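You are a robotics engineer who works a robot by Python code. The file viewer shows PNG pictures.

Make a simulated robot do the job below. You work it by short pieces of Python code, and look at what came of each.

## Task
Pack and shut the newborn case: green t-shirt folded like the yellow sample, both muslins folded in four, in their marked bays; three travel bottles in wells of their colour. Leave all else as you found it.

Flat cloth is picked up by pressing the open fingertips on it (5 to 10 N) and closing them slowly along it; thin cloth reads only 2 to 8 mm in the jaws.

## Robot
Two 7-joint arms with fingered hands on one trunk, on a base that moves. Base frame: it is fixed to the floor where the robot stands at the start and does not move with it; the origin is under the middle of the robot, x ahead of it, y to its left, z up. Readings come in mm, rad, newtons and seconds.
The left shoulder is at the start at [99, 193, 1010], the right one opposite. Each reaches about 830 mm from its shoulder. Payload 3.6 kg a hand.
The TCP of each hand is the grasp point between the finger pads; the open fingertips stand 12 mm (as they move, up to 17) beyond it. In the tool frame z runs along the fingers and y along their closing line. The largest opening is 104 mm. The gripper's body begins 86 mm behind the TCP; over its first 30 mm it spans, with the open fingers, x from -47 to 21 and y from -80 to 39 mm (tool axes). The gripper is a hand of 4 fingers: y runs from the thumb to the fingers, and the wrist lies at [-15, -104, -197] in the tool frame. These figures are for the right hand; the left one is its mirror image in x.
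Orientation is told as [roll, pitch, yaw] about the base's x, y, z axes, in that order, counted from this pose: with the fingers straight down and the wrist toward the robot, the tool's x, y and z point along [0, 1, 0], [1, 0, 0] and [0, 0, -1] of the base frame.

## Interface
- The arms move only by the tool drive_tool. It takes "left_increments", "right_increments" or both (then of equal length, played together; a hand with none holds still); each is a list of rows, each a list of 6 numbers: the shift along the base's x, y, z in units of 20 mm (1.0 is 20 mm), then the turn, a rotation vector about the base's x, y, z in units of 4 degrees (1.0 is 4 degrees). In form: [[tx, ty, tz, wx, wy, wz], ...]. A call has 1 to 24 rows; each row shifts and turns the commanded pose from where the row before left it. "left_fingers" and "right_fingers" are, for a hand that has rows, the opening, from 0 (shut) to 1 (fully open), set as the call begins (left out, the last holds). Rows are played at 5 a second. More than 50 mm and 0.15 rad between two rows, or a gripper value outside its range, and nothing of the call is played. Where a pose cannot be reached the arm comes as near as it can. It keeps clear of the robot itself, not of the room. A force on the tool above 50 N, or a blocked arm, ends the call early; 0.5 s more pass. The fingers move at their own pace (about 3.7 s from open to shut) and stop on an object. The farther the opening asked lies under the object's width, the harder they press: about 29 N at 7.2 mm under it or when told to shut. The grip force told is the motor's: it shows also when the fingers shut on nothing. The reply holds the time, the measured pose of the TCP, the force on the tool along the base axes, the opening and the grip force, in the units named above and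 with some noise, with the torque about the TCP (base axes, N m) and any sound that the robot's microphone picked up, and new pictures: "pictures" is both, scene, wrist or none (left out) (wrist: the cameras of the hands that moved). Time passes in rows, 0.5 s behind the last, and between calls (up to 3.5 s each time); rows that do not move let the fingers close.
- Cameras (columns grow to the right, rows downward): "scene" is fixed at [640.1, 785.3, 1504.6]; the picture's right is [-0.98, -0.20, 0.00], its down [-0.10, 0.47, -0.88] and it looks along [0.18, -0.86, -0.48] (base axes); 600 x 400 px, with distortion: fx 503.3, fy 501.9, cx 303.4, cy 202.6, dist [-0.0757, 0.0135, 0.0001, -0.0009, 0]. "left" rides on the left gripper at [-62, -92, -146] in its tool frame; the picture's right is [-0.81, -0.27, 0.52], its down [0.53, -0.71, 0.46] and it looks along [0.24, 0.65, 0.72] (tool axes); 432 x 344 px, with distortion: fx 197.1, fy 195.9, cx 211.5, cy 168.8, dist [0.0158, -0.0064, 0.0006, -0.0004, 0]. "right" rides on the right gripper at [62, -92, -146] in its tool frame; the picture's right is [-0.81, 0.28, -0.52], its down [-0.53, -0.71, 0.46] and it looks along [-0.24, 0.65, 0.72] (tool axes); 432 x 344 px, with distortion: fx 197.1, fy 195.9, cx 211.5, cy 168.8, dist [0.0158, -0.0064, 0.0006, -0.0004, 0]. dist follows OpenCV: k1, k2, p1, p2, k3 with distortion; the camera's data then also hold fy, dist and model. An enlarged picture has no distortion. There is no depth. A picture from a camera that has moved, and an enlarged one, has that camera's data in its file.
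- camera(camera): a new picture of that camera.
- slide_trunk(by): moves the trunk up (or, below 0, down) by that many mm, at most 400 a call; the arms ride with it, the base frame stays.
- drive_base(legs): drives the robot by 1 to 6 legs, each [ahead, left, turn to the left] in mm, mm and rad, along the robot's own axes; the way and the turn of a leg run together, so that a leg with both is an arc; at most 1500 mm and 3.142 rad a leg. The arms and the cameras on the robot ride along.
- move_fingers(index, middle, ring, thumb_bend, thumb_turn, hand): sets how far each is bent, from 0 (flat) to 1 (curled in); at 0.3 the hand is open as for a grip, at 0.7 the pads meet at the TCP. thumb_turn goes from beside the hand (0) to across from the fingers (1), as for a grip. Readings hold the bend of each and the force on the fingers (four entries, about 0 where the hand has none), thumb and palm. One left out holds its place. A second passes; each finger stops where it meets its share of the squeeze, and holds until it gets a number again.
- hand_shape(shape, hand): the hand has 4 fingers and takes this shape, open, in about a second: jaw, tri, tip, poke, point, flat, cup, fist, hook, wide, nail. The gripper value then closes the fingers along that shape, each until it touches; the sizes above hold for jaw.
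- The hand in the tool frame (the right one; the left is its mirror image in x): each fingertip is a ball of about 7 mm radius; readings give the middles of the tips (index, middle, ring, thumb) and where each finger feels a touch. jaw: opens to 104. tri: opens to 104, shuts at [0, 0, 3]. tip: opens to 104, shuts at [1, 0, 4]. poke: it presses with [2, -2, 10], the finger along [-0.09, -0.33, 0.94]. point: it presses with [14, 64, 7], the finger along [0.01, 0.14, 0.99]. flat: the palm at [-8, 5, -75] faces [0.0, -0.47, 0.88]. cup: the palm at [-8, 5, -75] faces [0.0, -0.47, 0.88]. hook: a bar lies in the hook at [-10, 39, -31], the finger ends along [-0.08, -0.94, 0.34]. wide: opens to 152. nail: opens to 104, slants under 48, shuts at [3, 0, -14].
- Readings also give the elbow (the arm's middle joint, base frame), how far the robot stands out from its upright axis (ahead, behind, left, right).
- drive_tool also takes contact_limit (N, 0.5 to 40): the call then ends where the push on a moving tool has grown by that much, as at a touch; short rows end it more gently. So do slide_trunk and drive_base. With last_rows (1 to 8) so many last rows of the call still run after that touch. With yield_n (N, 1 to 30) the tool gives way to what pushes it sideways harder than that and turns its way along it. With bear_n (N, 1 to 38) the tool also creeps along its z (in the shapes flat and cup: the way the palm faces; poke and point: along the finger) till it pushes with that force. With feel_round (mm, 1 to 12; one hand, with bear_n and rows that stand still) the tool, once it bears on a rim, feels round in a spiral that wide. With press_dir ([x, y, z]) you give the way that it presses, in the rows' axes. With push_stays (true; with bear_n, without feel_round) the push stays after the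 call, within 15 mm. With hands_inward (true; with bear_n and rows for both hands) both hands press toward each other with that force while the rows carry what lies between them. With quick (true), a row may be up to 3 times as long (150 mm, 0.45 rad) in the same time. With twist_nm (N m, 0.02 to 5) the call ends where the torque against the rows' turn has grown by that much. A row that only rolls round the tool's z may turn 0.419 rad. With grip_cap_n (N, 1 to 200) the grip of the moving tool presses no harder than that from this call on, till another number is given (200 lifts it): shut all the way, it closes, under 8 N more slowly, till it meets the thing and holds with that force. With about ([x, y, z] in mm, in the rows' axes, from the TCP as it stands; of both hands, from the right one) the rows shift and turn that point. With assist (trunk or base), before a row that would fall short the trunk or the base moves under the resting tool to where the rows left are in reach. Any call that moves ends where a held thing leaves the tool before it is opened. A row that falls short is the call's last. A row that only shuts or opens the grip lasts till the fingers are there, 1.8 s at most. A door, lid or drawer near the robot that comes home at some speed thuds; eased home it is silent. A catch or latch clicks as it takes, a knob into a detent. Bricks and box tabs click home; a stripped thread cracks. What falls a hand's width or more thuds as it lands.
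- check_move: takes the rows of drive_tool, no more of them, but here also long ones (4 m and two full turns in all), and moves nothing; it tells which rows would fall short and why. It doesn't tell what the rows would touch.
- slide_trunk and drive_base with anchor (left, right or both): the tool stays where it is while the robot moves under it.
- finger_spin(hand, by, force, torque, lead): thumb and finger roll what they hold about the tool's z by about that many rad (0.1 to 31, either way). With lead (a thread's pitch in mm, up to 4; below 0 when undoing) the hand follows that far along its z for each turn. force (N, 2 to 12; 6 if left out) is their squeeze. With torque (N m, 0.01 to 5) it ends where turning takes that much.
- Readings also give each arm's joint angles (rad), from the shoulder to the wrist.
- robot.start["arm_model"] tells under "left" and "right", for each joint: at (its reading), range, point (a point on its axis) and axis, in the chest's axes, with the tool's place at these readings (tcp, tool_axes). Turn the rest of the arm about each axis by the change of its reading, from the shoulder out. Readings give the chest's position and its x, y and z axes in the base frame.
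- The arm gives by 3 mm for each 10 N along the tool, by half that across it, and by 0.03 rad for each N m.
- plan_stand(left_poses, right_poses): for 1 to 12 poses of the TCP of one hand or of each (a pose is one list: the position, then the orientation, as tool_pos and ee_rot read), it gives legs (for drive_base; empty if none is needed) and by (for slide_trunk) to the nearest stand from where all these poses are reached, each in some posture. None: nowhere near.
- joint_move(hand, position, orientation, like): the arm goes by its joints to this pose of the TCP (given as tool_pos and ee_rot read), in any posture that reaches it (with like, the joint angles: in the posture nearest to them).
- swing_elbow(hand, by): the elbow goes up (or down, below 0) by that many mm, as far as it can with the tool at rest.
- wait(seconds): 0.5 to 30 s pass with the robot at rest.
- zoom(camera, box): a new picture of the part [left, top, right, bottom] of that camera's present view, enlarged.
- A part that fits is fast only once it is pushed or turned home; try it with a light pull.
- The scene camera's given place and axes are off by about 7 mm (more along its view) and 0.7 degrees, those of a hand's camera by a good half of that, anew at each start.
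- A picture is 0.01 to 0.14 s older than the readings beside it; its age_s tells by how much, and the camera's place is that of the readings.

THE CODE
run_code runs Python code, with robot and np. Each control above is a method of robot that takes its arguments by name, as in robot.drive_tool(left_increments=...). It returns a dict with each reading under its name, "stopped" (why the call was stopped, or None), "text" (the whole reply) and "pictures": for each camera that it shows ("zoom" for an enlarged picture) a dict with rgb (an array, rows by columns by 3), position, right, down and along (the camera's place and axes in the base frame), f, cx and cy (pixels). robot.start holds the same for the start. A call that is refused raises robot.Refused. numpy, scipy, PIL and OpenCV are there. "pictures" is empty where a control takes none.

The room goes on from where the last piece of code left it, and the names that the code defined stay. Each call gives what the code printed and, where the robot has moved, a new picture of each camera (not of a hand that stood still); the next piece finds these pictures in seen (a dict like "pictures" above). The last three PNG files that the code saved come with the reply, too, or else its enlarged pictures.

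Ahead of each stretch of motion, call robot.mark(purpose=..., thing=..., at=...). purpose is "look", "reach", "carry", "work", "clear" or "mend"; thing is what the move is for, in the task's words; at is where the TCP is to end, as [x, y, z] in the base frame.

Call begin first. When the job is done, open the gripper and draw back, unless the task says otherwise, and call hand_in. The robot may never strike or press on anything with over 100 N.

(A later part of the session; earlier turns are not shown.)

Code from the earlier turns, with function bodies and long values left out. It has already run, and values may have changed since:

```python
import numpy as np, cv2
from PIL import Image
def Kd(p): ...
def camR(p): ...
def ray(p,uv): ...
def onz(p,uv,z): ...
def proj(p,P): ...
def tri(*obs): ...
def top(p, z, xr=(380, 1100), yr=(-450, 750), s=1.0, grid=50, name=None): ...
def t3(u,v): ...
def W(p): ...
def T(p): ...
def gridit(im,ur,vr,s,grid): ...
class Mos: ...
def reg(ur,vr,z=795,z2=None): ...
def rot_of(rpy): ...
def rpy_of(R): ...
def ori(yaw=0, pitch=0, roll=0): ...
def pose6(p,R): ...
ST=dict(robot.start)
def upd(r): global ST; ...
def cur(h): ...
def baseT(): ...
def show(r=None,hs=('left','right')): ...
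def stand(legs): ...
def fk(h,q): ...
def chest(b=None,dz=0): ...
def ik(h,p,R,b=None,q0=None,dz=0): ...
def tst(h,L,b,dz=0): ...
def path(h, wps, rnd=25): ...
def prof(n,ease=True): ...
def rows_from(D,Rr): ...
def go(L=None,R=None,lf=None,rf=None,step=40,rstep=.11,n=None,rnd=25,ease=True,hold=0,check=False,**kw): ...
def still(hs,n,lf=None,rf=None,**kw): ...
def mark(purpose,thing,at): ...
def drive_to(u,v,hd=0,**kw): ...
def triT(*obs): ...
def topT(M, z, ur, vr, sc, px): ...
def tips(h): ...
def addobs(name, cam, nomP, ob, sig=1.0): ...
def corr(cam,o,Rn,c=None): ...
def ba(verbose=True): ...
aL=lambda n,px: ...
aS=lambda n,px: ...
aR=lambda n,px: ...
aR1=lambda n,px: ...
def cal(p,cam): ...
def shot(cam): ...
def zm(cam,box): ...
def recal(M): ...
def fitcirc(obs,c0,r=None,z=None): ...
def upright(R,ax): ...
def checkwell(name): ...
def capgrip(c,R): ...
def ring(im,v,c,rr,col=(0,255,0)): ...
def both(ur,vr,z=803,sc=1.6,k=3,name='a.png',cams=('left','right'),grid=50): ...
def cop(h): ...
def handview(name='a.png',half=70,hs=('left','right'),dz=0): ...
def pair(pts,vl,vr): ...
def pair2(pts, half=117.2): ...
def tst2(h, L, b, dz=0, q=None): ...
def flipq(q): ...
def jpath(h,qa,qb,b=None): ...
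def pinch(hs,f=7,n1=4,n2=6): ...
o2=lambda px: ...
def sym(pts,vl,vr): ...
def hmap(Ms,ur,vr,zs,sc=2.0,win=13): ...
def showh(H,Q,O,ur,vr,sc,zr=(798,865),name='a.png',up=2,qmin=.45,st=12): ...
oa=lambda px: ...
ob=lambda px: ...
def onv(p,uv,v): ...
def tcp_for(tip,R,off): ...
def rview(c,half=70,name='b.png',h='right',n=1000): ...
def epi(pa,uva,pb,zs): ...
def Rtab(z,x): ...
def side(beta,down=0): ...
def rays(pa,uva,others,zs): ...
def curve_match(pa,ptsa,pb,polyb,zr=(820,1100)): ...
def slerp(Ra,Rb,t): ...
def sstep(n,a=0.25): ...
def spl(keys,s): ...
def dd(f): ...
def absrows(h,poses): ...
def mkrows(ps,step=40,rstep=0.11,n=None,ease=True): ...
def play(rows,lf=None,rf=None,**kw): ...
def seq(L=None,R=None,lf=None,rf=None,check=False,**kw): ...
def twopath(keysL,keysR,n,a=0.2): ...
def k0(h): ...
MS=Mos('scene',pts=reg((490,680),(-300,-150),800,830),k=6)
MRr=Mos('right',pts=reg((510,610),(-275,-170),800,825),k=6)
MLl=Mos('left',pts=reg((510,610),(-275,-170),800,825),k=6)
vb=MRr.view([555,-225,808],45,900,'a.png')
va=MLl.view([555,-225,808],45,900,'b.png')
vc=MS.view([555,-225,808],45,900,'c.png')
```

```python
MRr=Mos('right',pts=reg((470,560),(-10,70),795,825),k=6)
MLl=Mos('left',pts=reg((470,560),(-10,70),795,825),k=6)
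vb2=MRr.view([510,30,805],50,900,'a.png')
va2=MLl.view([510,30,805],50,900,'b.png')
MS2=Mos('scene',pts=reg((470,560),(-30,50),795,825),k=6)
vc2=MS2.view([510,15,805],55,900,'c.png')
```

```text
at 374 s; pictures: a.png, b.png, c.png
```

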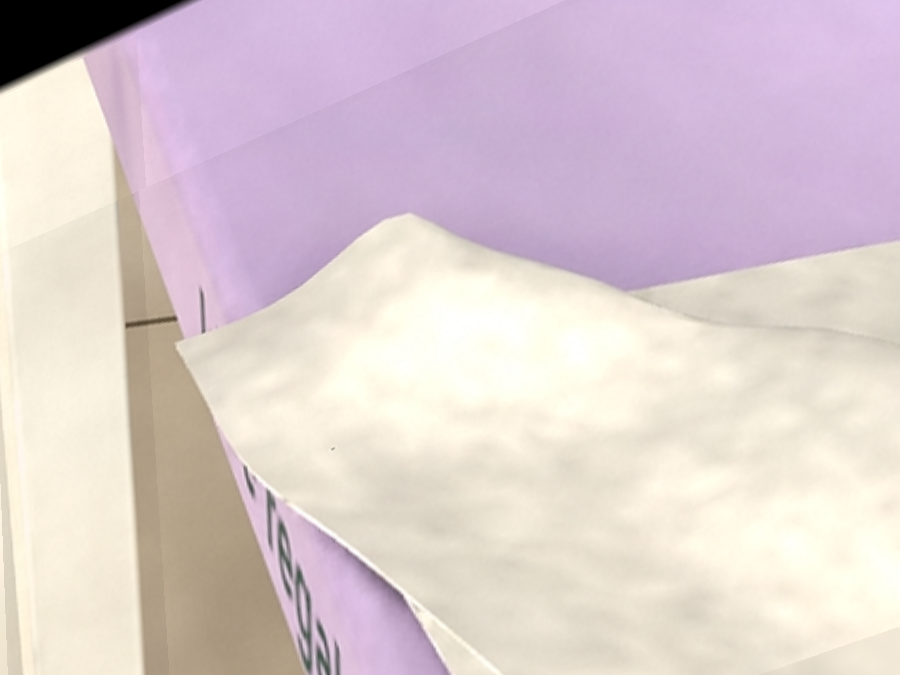

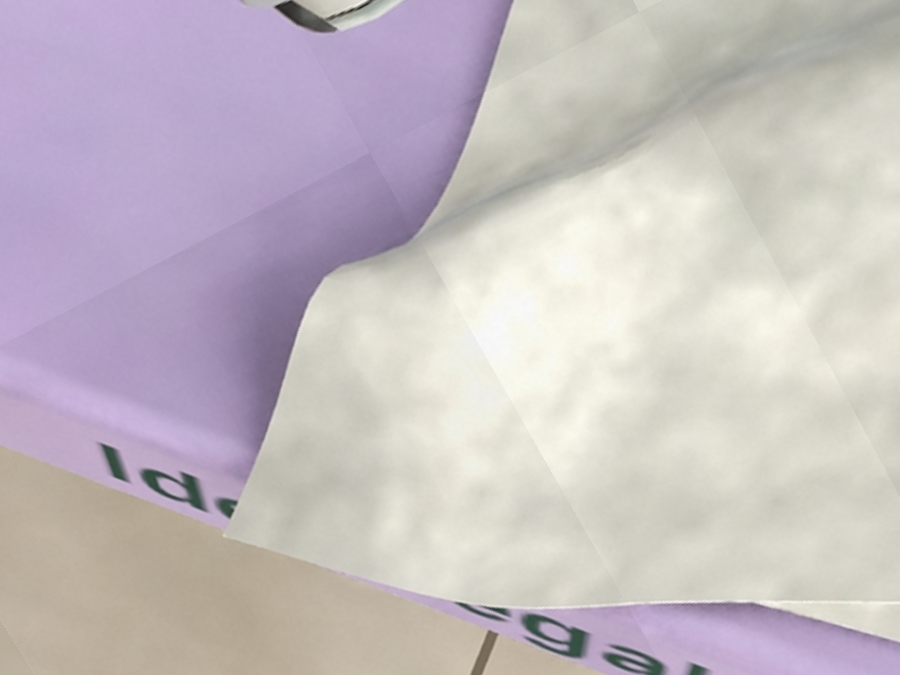

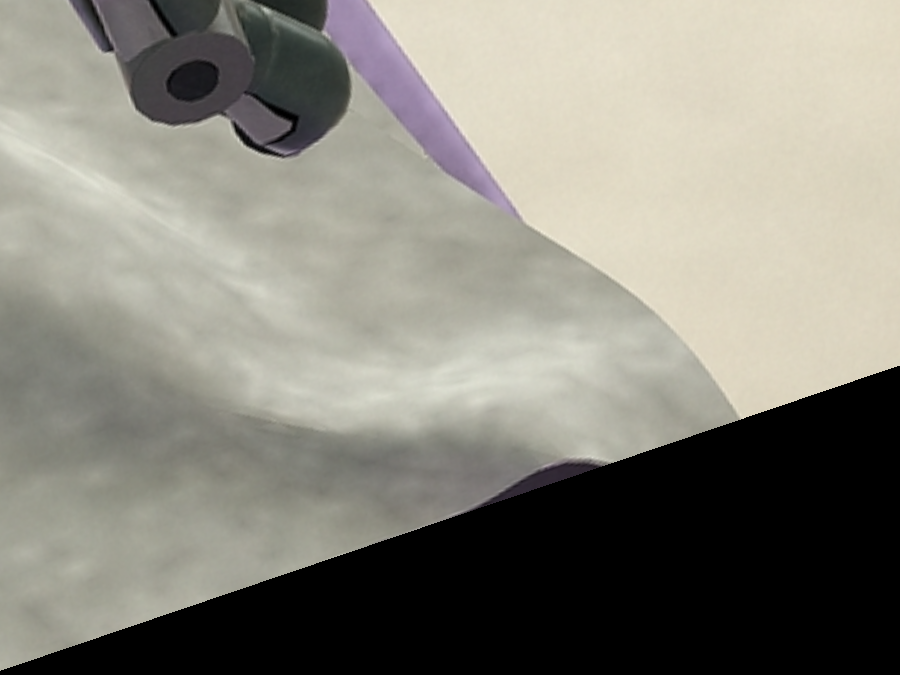

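```python
print('corner',triT((va2,(224,537)),(vb2,(176,345))))
print('arch',triT((va2,(322,279)),(vb2,(405,213))))
print('left edge'); curve_match(va2,[(250,480),(280,390),(310,300),(350,264),(410,243)],vb2,[(176,345),(235,322),(300,288),(350,245),(390,217),(410,213),(480,245),(560,270),(640,292)],zr=(785,830))
print('near edge'); curve_match(va2,[(300,562),(400,590),(500,607),(620,603),(750,602)],vb2,[(176,345),(200,390),(225,435),(260,480),(330,535),(405,596),(440,628),(500,675)],zr=(785,830))
print('Ztop',triT((vb,(796,318)),(va,(524,55)),(vc,(255,98))))
print('Zbot',triT((vb,(713,520)),(va,(646,216))))
print('wave',triT((vb,(208,477)),(va,(610,522)),(vc,(815,362))))
print('crease'); curve_match(vb,[(250,450),(300,402),(335,345),(357,252),(425,222),(500,235)],va,[(610,522),(570,440),(530,345),(465,260),(441,210),(450,180),(480,145),(520,58)],zr=(795,830))
print('edge'); curve_match(vb,[(720,340),(630,361),(525,335),(450,372)],va,[(524,55),(541,100),(540,150),(525,190),(470,258)],zr=(795,830))
print(T(onz(vb,(385,403),803)),T(onz(vb,(335,367),803)))
```

```text
corner (array([481.6,  45.5, 798.8]), [0.3, 0.3])
arch (array([508.4,  44.2, 813. ]), [0.2, 0.2])
left edge
(250, 480) [487.8  45.  800.8] 1.1
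(280, 390) [497.1  45.  805.7] 2.7
(310, 300) [505.7  44.6 812.3] 2.9
(350, 264) [511.   42.1 813. ] 2.1
(410, 243) [516.5  37.3 811.2] 1.8
near edge
(300, 562) [479.9  35.5 804.9] 4.0
(400, 590) [479.6  23.8 809.5] 0.4
(500, 607) [483.2  13.9 803.9] 0.8
(620, 603) [488.8   2.2 802.2] 1.3
(750, 602) [493.6 -10.7 803.2] 2.1
Ztop (array([ 566.2, -256.3,  818.2]), [0.2, 0.2, 0.4])
Zbot (array([ 550.8, -256.3,  803.5]), [0.0, 0.0])
wave (array([ 525.9, -210.6,  809.9]), [3.5, 1.5, 4.3])
crease
(250, 450) [ 533.2 -214.8  809.8] 1.7
(300, 402) [ 538.4 -217.6  813.2] 3.0
(335, 345) [ 542.5 -219.3  818.8] 2.9
(357, 252) [ 548.9 -218.3  825.4] 3.5
(425, 222) [ 554.5 -222.6  826.2] 2.1
(500, 235) [ 557.5 -229.   824.7] 0.4
edge
(720, 340) [ 560.6 -251.1  818.2] 2.0
(630, 361) [ 557.8 -243.3  813. ] 0.6
(525, 335) [ 556.9 -232.4  811.1] 9.7
(450, 372) [ 548.8 -228.3  812.4] 72.5
[ 547.89895112 -221.38422859  803.        ] [ 549.32283383 -214.79509348  803.        ]
at 374 s; pictures: none, as the robot has not moved
```

```python
Le=ori(-25,35)
for bu in (8,-30,-60,-90):
    print(bu)
    try:
        print(tst2('left',[([470,36,860],Le),([490,27,816],Le),([670,20,930],ori(-20,15))],(bu,-133,0)))
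        print(tst2('right',[([555,-224,820],ori(50,0)),([670,-245,925],ori(45,0)),([535,-255,825],ori(45,-20))],(bu,-133,0)))
    except Exception as ex: print('err',ex)
print(robot.start['arm_model']['left'] if False else [ (j.get('range')) for j in robot.start['arm_model']['left']['joints']] if 'joints' in robot.start['arm_model']['left'] else robot.start['arm_model']['left'].keys())
```

```text
8
err setting an array element with a sequence. The requested array has an inhomogeneous shape after 3 dimensions. The detected shape was (2, 3, 3) + inhomogeneous part.
-30
err setting an array element with a sequence. The requested array has an inhomogeneous shape after 3 dimensions. The detected shape was (2, 3, 3) + inhomogeneous part.
-60
err setting an array element with a sequence. The requested array has an inhomogeneous shape after 3 dimensions. The detected shape was (2, 3, 3) + inhomogeneous part.
-90
err setting an array element with a sequence. The requested array has an inhomogeneous shape after 3 dimensions. The detected shape was (2, 3, 3) + inhomogeneous part.
dict_keys(['at', 'range', 'point', 'axis', 'slides', 'tcp', 'tool_axes'])
at 374 s; pictures: none, as the robot has not moved
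```

```python
dd(ik); dd(tst); dd(tst2); dd(chest); dd(stand)
print(robot.start['arm_model']['left']['range'])
print(ST['left_joint angles'],ST['right_joint angles'],ST['chest position'],ST['chest axes'],ST['trunk travel left (down, up)'])
```

```text
== ik (h, p, R, b=None, q0=None, dz=0)
MAKE_CELL:h MAKE_CELL:q0 MAKE_CELL:Rc MAKE_CELL:pc LGLOBAL:chest + NULL LFAST_LFAST:b, dz CALL: UNPACK_SEQUENCE: SFAST_SFAST:c, C LFAST:C LATTR:T LGLOBAL:W + NULL LFAST:p CALL: LFAST:c BINARY_OP:- BINARY_OP:@ SDEREF:pc LFAST:C LATTR:T LFAST:R BINARY_OP:@ SDEREF:Rc LGLOBAL:np LATTR:array + NULL|self LGLOBAL:AM LDEREF:h BINARY_SUBSCR: LCONST:'range' BINARY_SUBSCR: CALL: SFAST:rg LGLOBAL:np LATTR:array + NULL|self LDEREF:q0 POP_JUMP_IF_NOT_NONE:to L1 LGLOBAL:ST LDEREF:h LCONST:'_joint angles' BINARY_OP:+ BINARY_SUBSCR: JUMP_FORWARD:to L2 LDEREF:q0 CALL: SDEREF:q0 LGLOBAL:np LATTR:clip + NULL|self LDEREF:q0 LFAST:rg LCONST:None LCONST:None BUILD_SLICE: LCONST:0 BUILD_TUPLE: BINARY_SUBSCR: LCONST:0.03 BINARY_OP:+ LFAST:rg LCONST:None LCONST:None BUILD_SLICE: LCONST:1 BUILD_TUPLE: BINARY_SUBSCR: LCONST:0.03 BINARY_OP:- CALL: SDEREF:q0 LFAST:Rc LFAST:h LFAST:pc LFAST:q0 BUILD_TUPLE: LCONST:<code object f at 0x7fbd24f36420, file "code7", line 21> MAKE_FUNCTION: SET_FUNCTION_ATTRIBUTE:closure SFAST:f LGLOBAL:least_squares + NULL LFAST:f LDEREF:q0 LFAST:rg LCONST:None LCONST:None BUILD_SLICE: LCONST:0 BUILD_TUPLE: BINARY_SUBSCR: LCONST:0.02 BINARY_OP:+ LFAST:rg LCONST:None LCONST:None BUILD_SLICE: LCONST:1 BUILD_TUPLE: BINARY_SUBSCR: LCONST:0.02 BINARY_OP:- BUILD_TUPLE: LCONST:60 LCONST:('bounds', 'max_nfev') CALL_KW: SFAST:s LGLOBAL:fk + NULL LDEREF:h LFAST:s LATTR:x CALL: LCONST:2 BINARY_SUBSCR: SFAST:pts LGLOBAL:np LATTR:minimum + NULL|self LFAST:s LATTR:x LFAST:rg LCONST:None LCONST:None BUILD_SLICE: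 LCONST:0 BUILD_TUPLE: BINARY_SUBSCR: BINARY_OP:- LFAST:rg LCONST:None LCONST:None BUILD_SLICE: LCONST:1 BUILD_TUPLE: BINARY_SUBSCR: LFAST:s LATTR:x BINARY_OP:- CALL: SFAST:marg LFAST:s LATTR:x LGLOBAL:round + NULL LGLOBAL:float + NULL LGLOBAL:np LATTR:linalg LATTR:norm + NULL|self LFAST:s LATTR:fun LCONST:None LCONST:6 BINARY_SLICE: CALL: CALL: LCONST:1 CALL: LGLOBAL:T + NULL LFAST_LFAST:C, pts LCONST:3 BINARY_SUBSCR: BINARY_OP:@ LFAST:c BINARY_OP:+ CALL: LATTR:round + NULL|self LCONST:0 CALL: LFAST:marg BUILD_TUPLE: RETURN_VALUE:
== tst (h, L, b, dz=0)
LCONST:None SFAST:q LFAST:L GET_ITER: FOR_ITER:to L2 UNPACK_SEQUENCE: SFAST_SFAST:p, o LGLOBAL:ik + NULL LFAST_LFAST:h, p LGLOBAL:ori + NULL LFAST:o CALL_FUNCTION_EX: LFAST_LFAST:b, q LFAST:dz CALL: UNPACK_SEQUENCE: SFAST_SFAST:q, e SFAST_SFAST:el, m LGLOBAL:print + NULL LFAST_LFAST:p, o LCONST:'err' LFAST:e LCONST:'q' LFAST:q LATTR:round + NULL|self LCONST:2 CALL: LCONST:'elb' LFAST:el LCONST:'minmarg' LFAST:m LATTR:min + NULL|self CALL: LATTR:round + NULL|self LCONST:2 CALL: LFAST:m LATTR:argmin + NULL|self CALL: CALL: JUMP_BACKWARD:to L1 END_FOR: RETURN_CONST:None
== tst2 (h, L, b, dz=0, q=None)
LGLOBAL:cur + NULL LFAST:h CALL: UNPACK_SEQUENCE: SFAST_SFAST:p0, R0_ LGLOBAL:baseT + NULL CALL: SFAST_LFAST:bb, p0 LFAST:b LCONST:0 BINARY_SUBSCR: LFAST:bb LCONST:0 BINARY_SUBSCR: BINARY_OP:- LFAST:b LCONST:1 BINARY_SUBSCR: LFAST:bb LCONST:1 BINARY_SUBSCR: BINARY_OP:- LCONST:0 BUILD_LIST: BINARY_OP:+ SFAST:p0 LFAST:L GET_ITER: FOR_ITER:to L4 UNPACK_SEQUENCE: SFAST_SFAST:p, o LGLOBAL:ori + NULL LFAST:o CALL_FUNCTION_EX: SFAST:R LGLOBAL:Slerp + NULL LCONST:0 LCONST:1 BUILD_LIST: LGLOBAL:Rot LATTR:from_matrix + NULL|self LFAST_LFAST:R0_, R BUILD_LIST: CALL: CALL: SFAST:sl LCONST:0 SFAST:worst LCONST:(0.25, 0.5, 0.75, 1) GET_ITER: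 FOR_ITER:to L3 SFAST:t LGLOBAL:ik + NULL LFAST_LFAST:h, p0 LGLOBAL:np LATTR:array + NULL|self LFAST:p CALL: LFAST:p0 BINARY_OP:- LFAST:t BINARY_OP:* BINARY_OP:+ LFAST:sl LFAST:t CALL: LATTR:as_matrix + NULL|self CALL: LFAST_LFAST:b, q LFAST:dz CALL: UNPACK_SEQUENCE: SFAST_SFAST:q, e SFAST:el SFAST:m LGLOBAL:max + NULL LFAST_LFAST:worst, e CALL: SFAST:worst JUMP_BACKWARD:to L2 END_FOR: LGLOBAL:print + NULL LFAST:h LCONST:0 BINARY_SUBSCR: LFAST_LFAST:p, o LCONST:'err' LFAST_CHECK:e LCONST:'worst' LFAST:worst LCONST:'q' LFAST:q LATTR:round + NULL|self LCONST:2 CALL: LCONST:'elb' LFAST_CHECK:el LCONST:'marg' LFAST_CHECK:m LATTR:min + NULL|self CALL: LATTR:round + NULL|self LCONST:2 CALL: LFAST:m LATTR:argmin + NULL|self CALL: CALL: LGLOBAL:np LATTR:array + NULL|self LFAST:p LGLOBAL:float CALL: SFAST_LFAST:p0, R SFAST:R0_ JUMP_BACKWARD:to L1 END_FOR: RETURN_CONST:None
== chest (b=None, dz=0)
LGLOBAL:np LATTR:array + NULL|self LGLOBAL:ST LCONST:'chest axes' BINARY_SUBSCR: CALL: LATTR:T SFAST:C LGLOBAL:np LATTR:array + NULL|self LGLOBAL:ST LCONST:'chest position' BINARY_SUBSCR: LGLOBAL:float CALL: SFAST:c LFAST:b POP_JUMP_IF_NONE:to L1 LGLOBAL:ST LCONST:'robot x, y, heading' BINARY_SUBSCR: UNPACK_SEQUENCE: SFAST_SFAST:x, y SFAST:a LGLOBAL:Rot LATTR:from_euler + NULL|self LCONST:'z' LGLOBAL:np LATTR:radians + NULL|self LFAST:b LCONST:2 BINARY_SUBSCR: CALL: LGLOBAL:TH BINARY_OP:+ LFAST:a BINARY_OP:- CALL: LATTR:as_matrix + NULL|self CALL: SFAST:Rz LFAST_LFAST:Rz, c LFAST_LFAST:x, y LCONST:0 BUILD_LIST: BINARY_OP:- BINARY_OP:@ LGLOBAL:W + NULL LFAST:b LCONST:0 BINARY_SUBSCR: LFAST:b LCONST:1 BINARY_SUBSCR: LCONST:0 BUILD_LIST: CALL: BINARY_OP:+ SFAST_LFAST:c, Rz LFAST:C BINARY_OP:@ SFAST:C LFAST:c LCONST:0 LCONST:0 LFAST:dz BUILD_LIST: BINARY_OP:+ LFAST:C BUILD_TUPLE: RETURN_VALUE:
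== stand (legs)
LGLOBAL:ST LCONST:'robot x, y, heading' BINARY_SUBSCR: SFAST_LFAST:b, b UNPACK_SEQUENCE: SFAST_SFAST:x, y SFAST:a LFAST:legs GET_ITER: FOR_ITER:to L2 SFAST:l LFAST:x LGLOBAL:np LATTR:cos + NULL|self LFAST:a CALL: LFAST:l LCONST:0 BINARY_SUBSCR: BINARY_OP:* LGLOBAL:np LATTR:sin + NULL|self LFAST:a CALL: LFAST:l LCONST:1 BINARY_SUBSCR: BINARY_OP:* BINARY_OP:- BINARY_OP:+= SFAST_LFAST:x, y LGLOBAL:np LATTR:sin + NULL|self LFAST:a CALL: LFAST:l LCONST:0 BINARY_SUBSCR: BINARY_OP:* LGLOBAL:np LATTR:cos + NULL|self LFAST:a CALL: LFAST:l LCONST:1 BINARY_SUBSCR: BINARY_OP:* BINARY_OP:+ BINARY_OP:+= SFAST_LFAST:y, a LFAST:l LCONST:2 BINARY_SUBSCR: BINARY_OP:+= SFAST:a JUMP_BACKWARD:to L1 END_FOR: LGLOBAL:np LATTR:r_ LGLOBAL:T + NULL LFAST_LFAST:x, y LCONST:0 BUILD_LIST: CALL: LCONST:None LCONST:2 BINARY_SLICE: LGLOBAL:np LATTR:degrees + NULL|self LFAST:a LGLOBAL:TH BINARY_OP:- CALL: BUILD_TUPLE: BINARY_SUBSCR: LATTR:round + NULL|self LCONST:0 CALL: RETURN_VALUE:
[[-1.15192, 2.96706], [-0.40143, 2.56563], [-2.56563, 2.56563], [0.03491, 2.51327], [-2.86234, 2.86234], [-2.00713, 2.00713], [-3.00197, 3.00197]]
[2.32, 1.058, -1.395, 2.192, 1.271, -1.344, 0.902] [2.18, 1.035, -1.316, 2.014, 1.513, -1.147, 0.218] [121.6, -104.0, 1027.3] [[0.7725, 0.1969, -0.6037], [-0.2471, 0.969, -0.0001], [0.5849, 0.1492, 0.7972]] [-242.0, 294.0]
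at 374 s; pictures: none, as the robot has not moved
```

```python
for bu in (8,-35,-70):
    print(bu)
    tst2('left',[([470,36,860],(-25,35)),([490,27,816],(-25,35)),([670,20,930],(-20,15)),([530,20,820],(-20,15))],(bu,-133,0))
    tst2('right',[([555,-224,820],(50,0)),([670,-245,925],(45,0)),([535,-255,825],(45,-20))],(bu,-133,0))
```

```text
8
l [470, 36, 860] (-25, 35) err 33.8 worst 33.8 q [ 1.43  1.53 -1.03  2.49  0.21 -0.49  1.27] elb [ 143.  373. 1000.] marg 0.02 3
l [490, 27, 816] (-25, 35) err 8.1 worst 28.1 q [ 1.03  1.37 -0.77  2.49  0.02 -0.63  1.26] elb [158. 364. 947.] marg 0.02 3
l [670, 20, 930] (-20, 15) err 0.0 worst 0 q [ 1.93  0.77 -0.9   1.74  1.   -1.24  0.48] elb [343. 263. 963.] marg 0.76 5
l [530, 20, 820] (-20, 15) err 0.0 worst 0 q [ 1.54  1.1  -0.93  2.35  0.72 -1.14  0.85] elb [246. 329. 927.] marg 0.17 3
r [555, -224, 820] (50, 0) err 0.0 worst 0 q [ 2.08  0.88 -1.39  1.93  1.4  -1.04  0.19] elb [ 328. -545.  990.] marg 0.59 3
r [670, -245, 925] (45, 0) err 0.0 worst 0 q [ 2.27  0.63 -1.3   1.32  1.6  -1.23 -0.09] elb [ 377. -484. 1038.] marg 0.69 0
r [535, -255, 825] (45, -20) err 0.0 worst 0 q [ 2.21  0.77 -1.46  1.81  1.51 -1.39  0.26] elb [ 353. -519. 1016.] marg 0.62 5
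-35
l [470, 36, 860] (-25, 35) err 0.0 worst 0 q [ 1.9   1.44 -1.48  2.49  0.19 -0.64  1.31] elb [130. 368. 997.] marg 0.02 3
l [490, 27, 816] (-25, 35) err 0.0 worst 0 q [ 1.79  1.34 -1.51  2.39 -0.02 -0.63  1.42] elb [156. 359. 975.] marg 0.13 3
l [670, 20, 930] (-20, 15) err 0.0 worst 0 q [ 2.35  0.78 -1.52  1.53  1.25 -0.9   0.53] elb [ 305.  260. 1049.] marg 0.62 0
l [530, 20, 820] (-20, 15) err 0.0 worst 0 q [ 2.13  1.1  -1.58  2.18  0.75 -0.91  1.01] elb [232. 327. 999.] marg 0.33 3
r [555, -224, 820] (50, 0) err 0.0 worst 0 q [ 2.09  0.79 -1.38  1.73  1.46 -1.03  0.06] elb [ 304. -525.  989.] marg 0.78 3
r [670, -245, 925] (45, 0) err 0.0 worst 0 q [ 2.29  0.49 -1.3   1.03  1.63 -1.23 -0.26] elb [ 353. -444. 1043.] marg 0.68 0
r [535, -255, 825] (45, -20) err 0.0 worst 0 q [ 2.21  0.68 -1.46  1.6   1.53 -1.38  0.13] elb [ 326. -497. 1017.] marg 0.63 5
-70
l [470, 36, 860] (-25, 35) err 0.0 worst 0 q [ 1.88  1.36 -1.42  2.37  0.27 -0.61  1.24] elb [119. 361. 988.] marg 0.14 3
l [490, 27, 816] (-25, 35) err 0.0 worst 0 q [ 1.77  1.26 -1.43  2.26  0.07 -0.59  1.34] elb [142. 351. 965.] marg 0.25 3
l [670, 20, 930] (-20, 15) err 0.0 worst 0 q [ 2.32  0.68 -1.48  1.33  1.3  -0.88  0.39] elb [ 289.  236. 1044.] marg 0.65 0
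l [530, 20, 820] (-20, 15) err 0.0 worst 0 q [ 2.1   1.03 -1.53  2.04  0.81 -0.88  0.92] elb [215. 314. 994.] marg 0.47 3
r [555, -224, 820] (50, 0) err 0.0 worst 0 q [ 2.09  0.71 -1.37  1.56  1.5  -1.04 -0.05] elb [ 284. -505.  988.] marg 0.88 0
r [670, -245, 925] (45, 0) err 0.0 worst 0 q [ 2.31  0.32 -1.29  0.67  1.66 -1.25 -0.46] elb [ 333. -395. 1052.] marg 0.63 3
r [535, -255, 825] (45, -20) err 0.0 worst 0 q [ 2.21  0.6  -1.46  1.41  1.54 -1.38  0.02] elb [ 305. -474. 1017.] marg 0.63 5
at 374 s; pictures: none, as the robot has not moved
```

```python
mark('mend','white muslin',[490,27,816])
r=drive_to(-55,-133,0)
Le=ori(-25,35); Re=ori(50,0)
Lp_=[([466,38,850],Le),([476,33,817],Le),([489,27.5,815.5],Le)]
Rp_=[([553,-226,868],Re),([555,-224,820.5],Re)]
go(L=Lp_,R=Rp_,step=12,rnd=12,check=True)
```

```text
left p [457.7  30.2 899.9] yaw/pitch/roll [-15.3  -0.1  -0.1] F [-0.2  0.1  0.2] open 23.6 grip 0.0 ff [0.0, 0.0, 0.0, 0.0, 0.0, 0.0] elb [ 223.  320. 1038.]
right p [ 473.1 -274.5  880.2] yaw/pitch/roll [44.9 -0.  -0.1] F [-0.1  0.1  0. ] open 61.2 grip 0.0 ff [0.0, 0.0, 0.0, 0.1, 0.0, 0.0] elb [ 231. -577. 1015.]
t 374.9 base [ -49.  -126.7    0. ]
15 rows: every row is in reach
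left fingertips at the last pose, as now bent (base frame): [[483.0, 138.0, 823.0], [487.0, 155.0, 823.0], [487.0, 171.0, 826.0], [453.0, 150.0, 801.0]]
right fingertips at the last pose, as now bent (base frame): [[604.0, -43.0, 816.0], [620.0, -51.0, 816.0], [635.0, -57.0, 820.0], [576.0, -115.0, 817.0]]
at 375 s; pictures: scene, right, left
```

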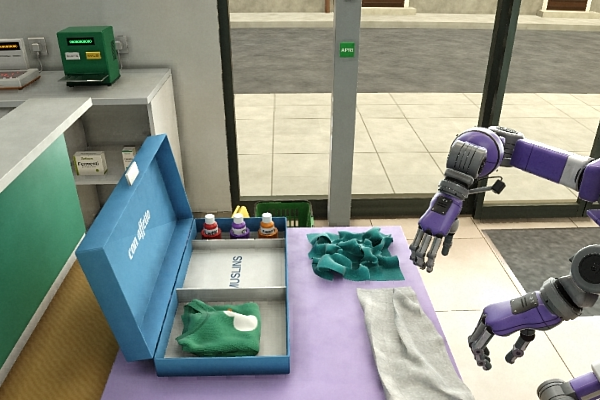

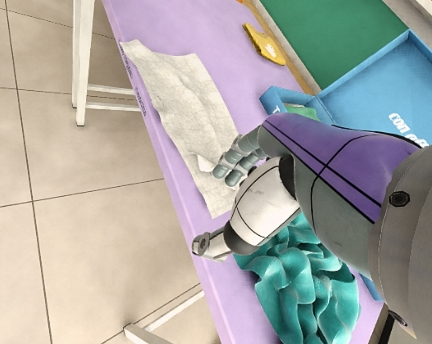

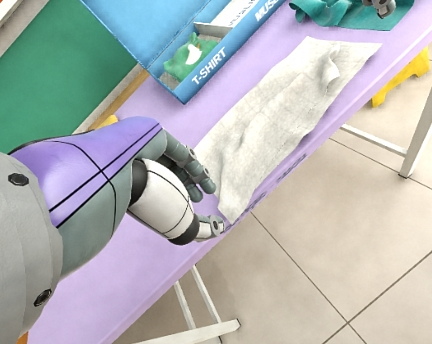

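```python
r=go(L=Lp_,R=Rp_,step=12,rnd=12,lf=34,rf=30)
print(tips('left').round(1),tips('right').round(1))
handview('a.png',50)
MRr=Mos('right',pts=reg((460,540),(-10,70),795,830),k=6)
vb2=MRr.view([495,30,810],50,700,'b.png')
MLl=Mos('left',pts=reg((510,610),(-275,-170),800,835),k=6)
va=MLl.view([555,-225,812],50,700,'c.png')
```

```text
left p [489.2  27.5 815.6] yaw/pitch/roll [-24.6  34.9  -0.2] F [ 0.   0.1 -0.1] open 31.9 grip 0.1 ff [0.0, 0.0, 0.0, 0.0, 0.0, 0.1] elb [148. 354. 972.]
right p [ 554.9 -224.1  820. ] yaw/pitch/roll [49.8 -0.2  0.1] F [ 0.1  0.3 -0.1] open 28.1 grip 0.1 ff [0.0, 0.1, 0.0, 0.0, 0.0, 0.1] elb [ 293. -514.  988.]
t 378.4 base [ -49.3 -126.7    0. ]
  > left joints allow a turn about the tool's z of: [0.524, -1.92]
  > right joints allow a turn about the tool's z of: [3.142, -1.571]
[[506.1  13.3 825.7]
 [513.7  28.6 826. ]
 [518.7  44.5 828.7]
 [471.7  35.6 799.4]] [[ 564.1 -203.   815.5]
 [ 577.6 -214.9  816.8]
 [ 589.3 -224.3  820.1]
 [ 540.1 -242.   817.2]]
at 378 s; pictures: scene, right, left, a.png, b.png, c.png
```

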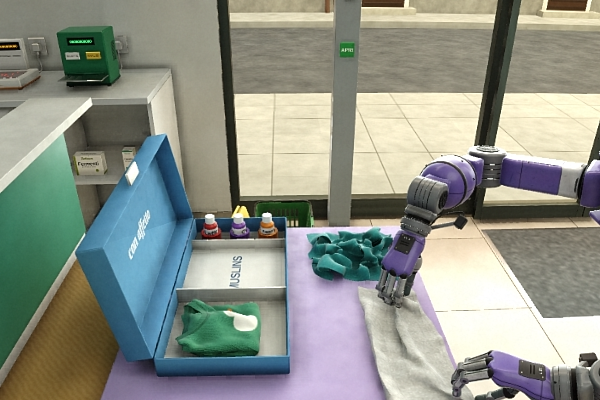

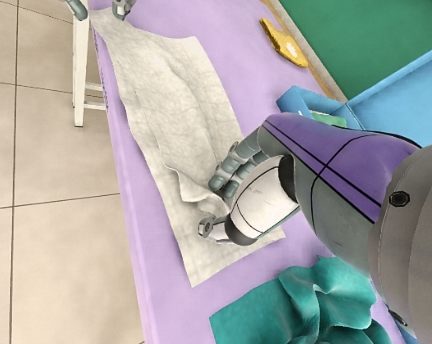

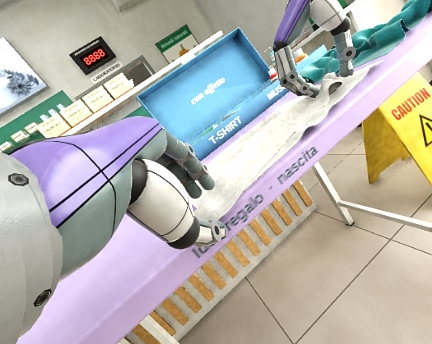

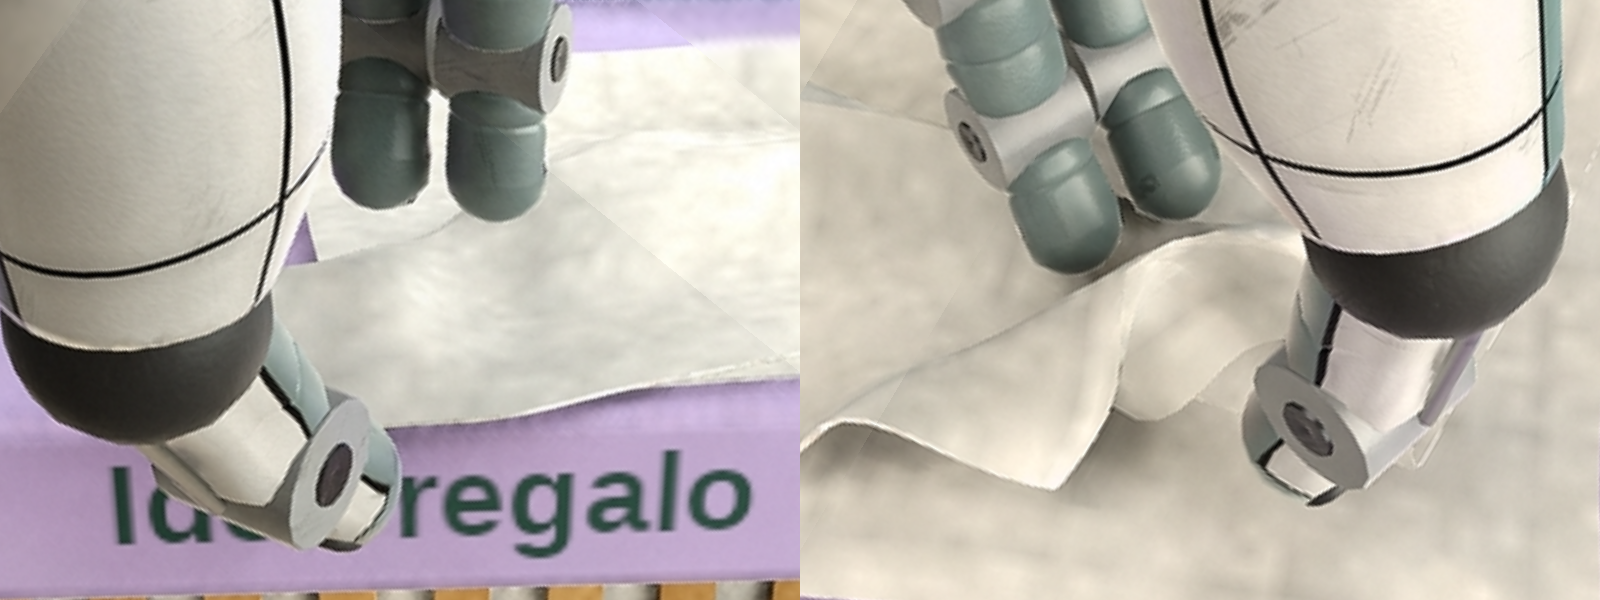

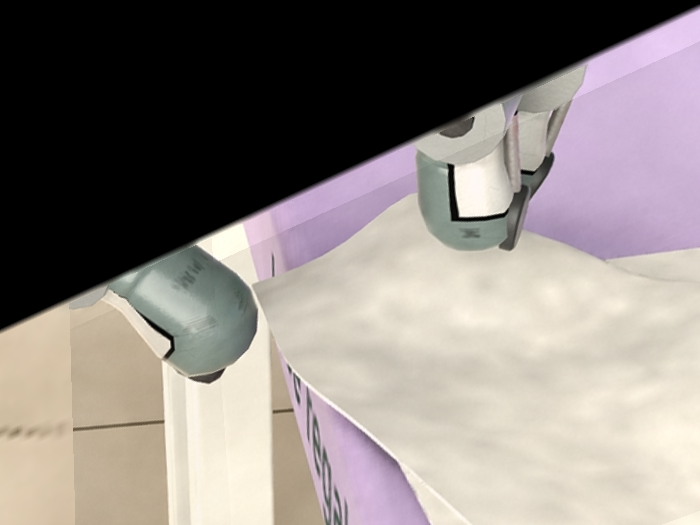

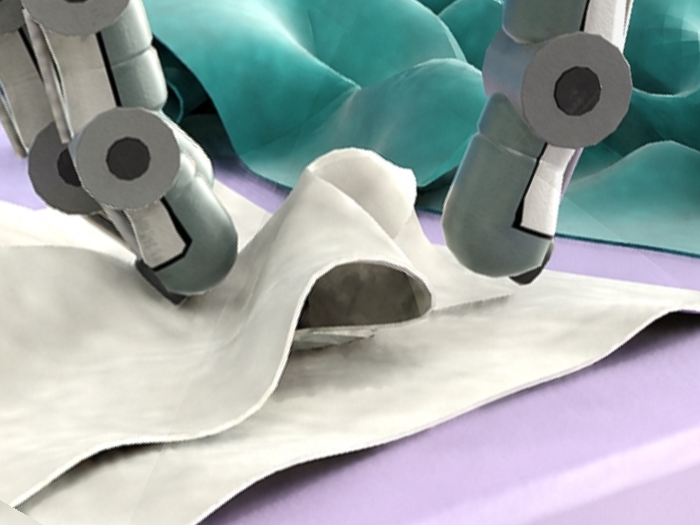

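```python
Lp_=[(p,Le) for p in ([489,24,813.5],[490,23.5,814],[492,23,815.7],[494.5,23,817.3],[496,22.5,818],[496,22.5,818],[496,22.5,818],[496,22.5,818])]
Rp_=[(p,Re) for p in ([554,-224,821],[553,-224,821.5],[552.5,-224,822],[552.5,-224,822],[552.5,-224,822],[552.5,-224,822],[552.5,-224,822],[552.5,-224,822])]
r=seq(Lp_,Rp_,lf=0,rf=0)
handview('a.png',50)
MRr=Mos('right',pts=reg((460,540),(-10,70),795,830),k=6)
vb2=MRr.view([495,30,810],50,700,'b.png')
MLl=Mos('left',pts=reg((510,610),(-275,-170),800,835),k=6)
va=MLl.view([555,-225,812],50,700,'c.png')
```

```text
left p [494.   22.7 817.4] yaw/pitch/roll [-25.2  35.1  -0.1] F [-6.6  2.1 -0.7] open 1.1 grip 5.3 ff [0.0, 0.1, 0.0, 0.1, 6.8, 0.1] elb [155. 352. 970.]
right p [ 552.4 -223.8  822.6] yaw/pitch/roll [50.3  0.1 -0.4] F [0.3 0.8 0.1] open 0.0 grip 28.8 ff [0.1, 0.0, 0.0, 0.0, 0.1, 0.0] elb [ 292. -516.  989.]
t 380.4 base [-4.940e+01 -1.267e+02  1.000e-01]
  > left joints allow a turn about the tool's z of: [0.524, -2.094]
  > right joints allow a turn about the tool's z of: [3.142, -1.571]
at 380 s; pictures: scene, right, left, a.png, b.png, c.png
```

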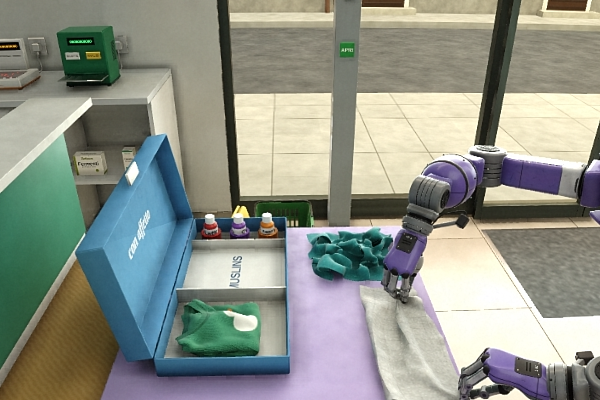

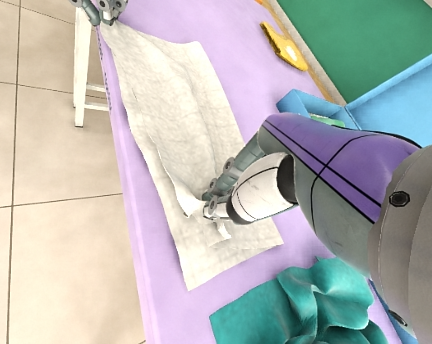

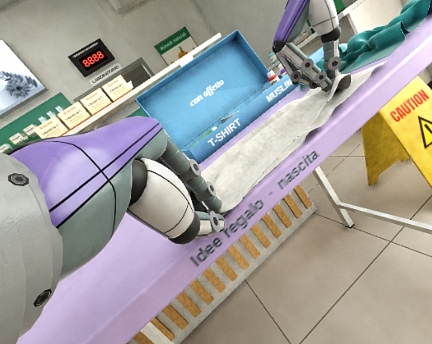

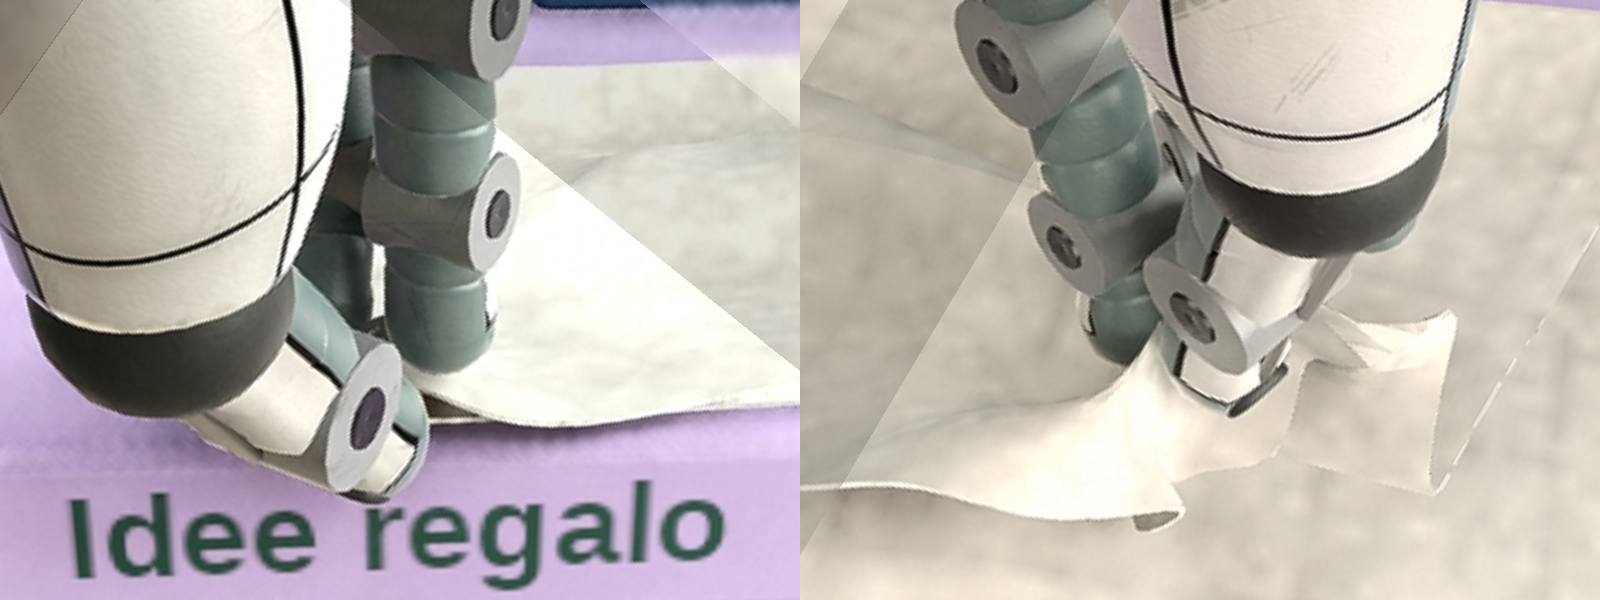

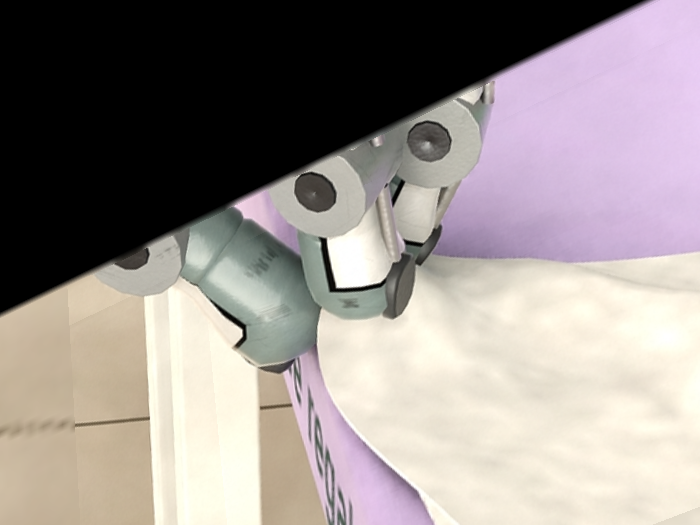

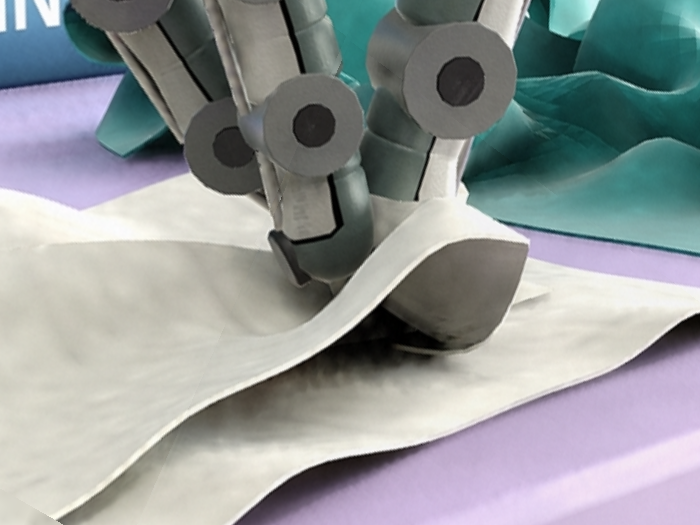

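```python
Lp_=[(p,Le) for p in ([493.5,23,820],[494.5,22.8,822],[495.5,22.5,823],[495.5,22.5,823],[495.5,22.5,823])]
r=seq(Lp_,None)
handview('a.png',40,('left',))
MRr=Mos('right',pts=reg((460,540),(-10,70),795,830),k=6)
vb2=MRr.view([495,30,810],50,700,'b.png')
```

```text
left p [497.7  22.4 822.9] yaw/pitch/roll [-25.5  34.9   0.5] F [-0.5  0.5 -0.1] open 0.0 grip 12.5 ff [0.0, 0.0, 0.1, 0.0, 0.0, 0.1] elb [157. 351. 972.]
t 381.9 base [ -49.3 -126.7    0. ]
  > left joints allow a turn about the tool's z of: [0.524, -1.92]
at 382 s; pictures: scene, left, a.png, b.png
```

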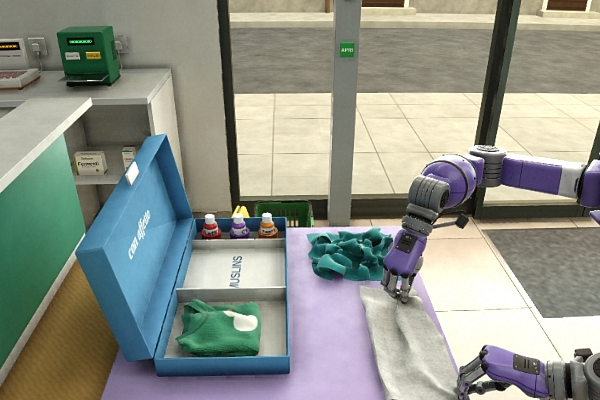

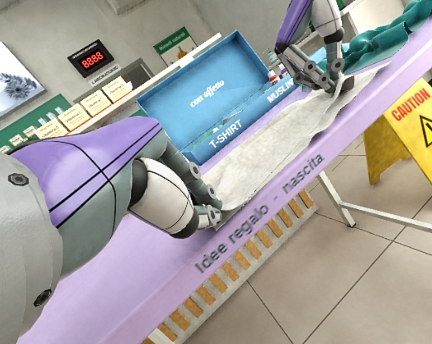

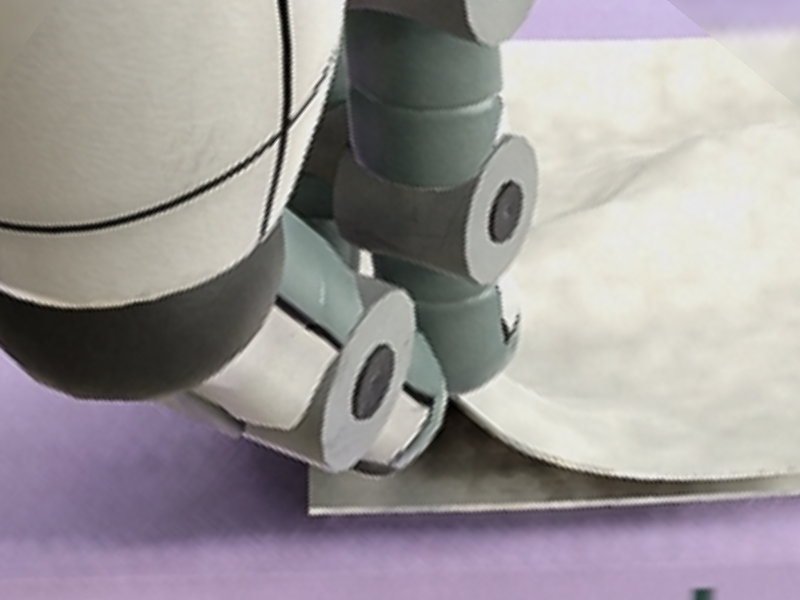

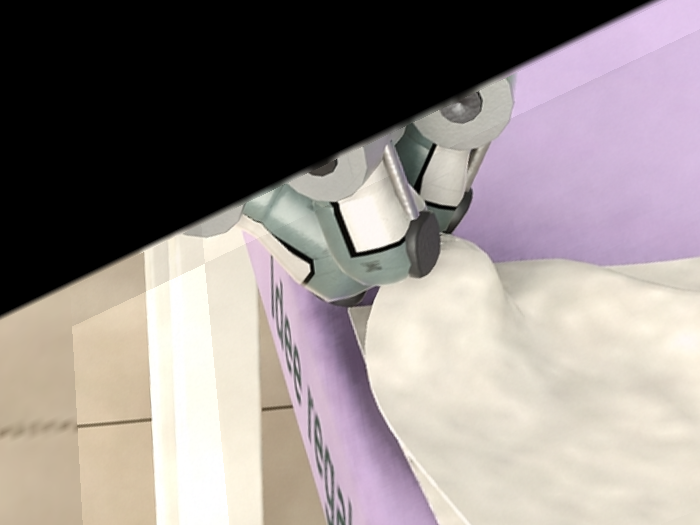

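```python
mark('mend','white muslin',[652,24,948])
kL=[k0('left'),[.2,510,22,852,-24,32,0],[.6,575,23,908,-20,22,0],[1,652,24,946,-15,12,0]]
kR=[k0('right'),[.2,558,-225,848,49,0,0],[.6,612,-229,893,47,0,0],[1,678,-231,924,45,0,0]]
Lp_,Rp_=twopath(kL,kR,14,0.25)
print([round(float(np.linalg.norm(a[0]-b[0]))) for a,b in zip(Lp_,Rp_)])
if seq(Lp_,Rp_,check=True):
    r=seq(Lp_,Rp_)
    MS=Mos('scene',pts=reg((480,720),(-300,20),800,950),k=4)
    vc=MS.view([620,-130,850],190,900,'c.png')
    both((470,720),(-320,80),z=801,sc=1.8,k=3,name='b.png')
    handview('a.png',70)
```

```text
[252, 252, 252, 252, 252, 253, 254, 255, 256, 256, 257, 257, 257, 257]
left 14 max step 21.2 max rot 0.046
right 14 max step 18.0 max rot 0.009
every row is in reach
left p [651.4  24.5 946.5] yaw/pitch/roll [-14.7  12.2  -0.1] F [-0.1  0.7 -0.1] open 0.0 grip 13.4 ff [0.0, 0.0, 0.0, 0.0, 0.0, 0.0] elb [ 292.  250. 1061.]
right p [ 677.2 -230.1  924.3] yaw/pitch/roll [45.   0.1  0.3] F [-0.2  0.5  0.2] open 0.0 grip 28.7 ff [0.0, 0.0, 0.1, 0.1, 0.0, 0.0] elb [ 348. -400. 1046.]
t 385.2 base [ -49.4 -126.7    0. ]
  > left joints allow a turn about the tool's z of: [1.222, -1.92]
  > right joints allow a turn about the tool's z of: [1.745, -0.175]
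at 385 s; pictures: scene, right, left, c.png, b.png, a.png
```

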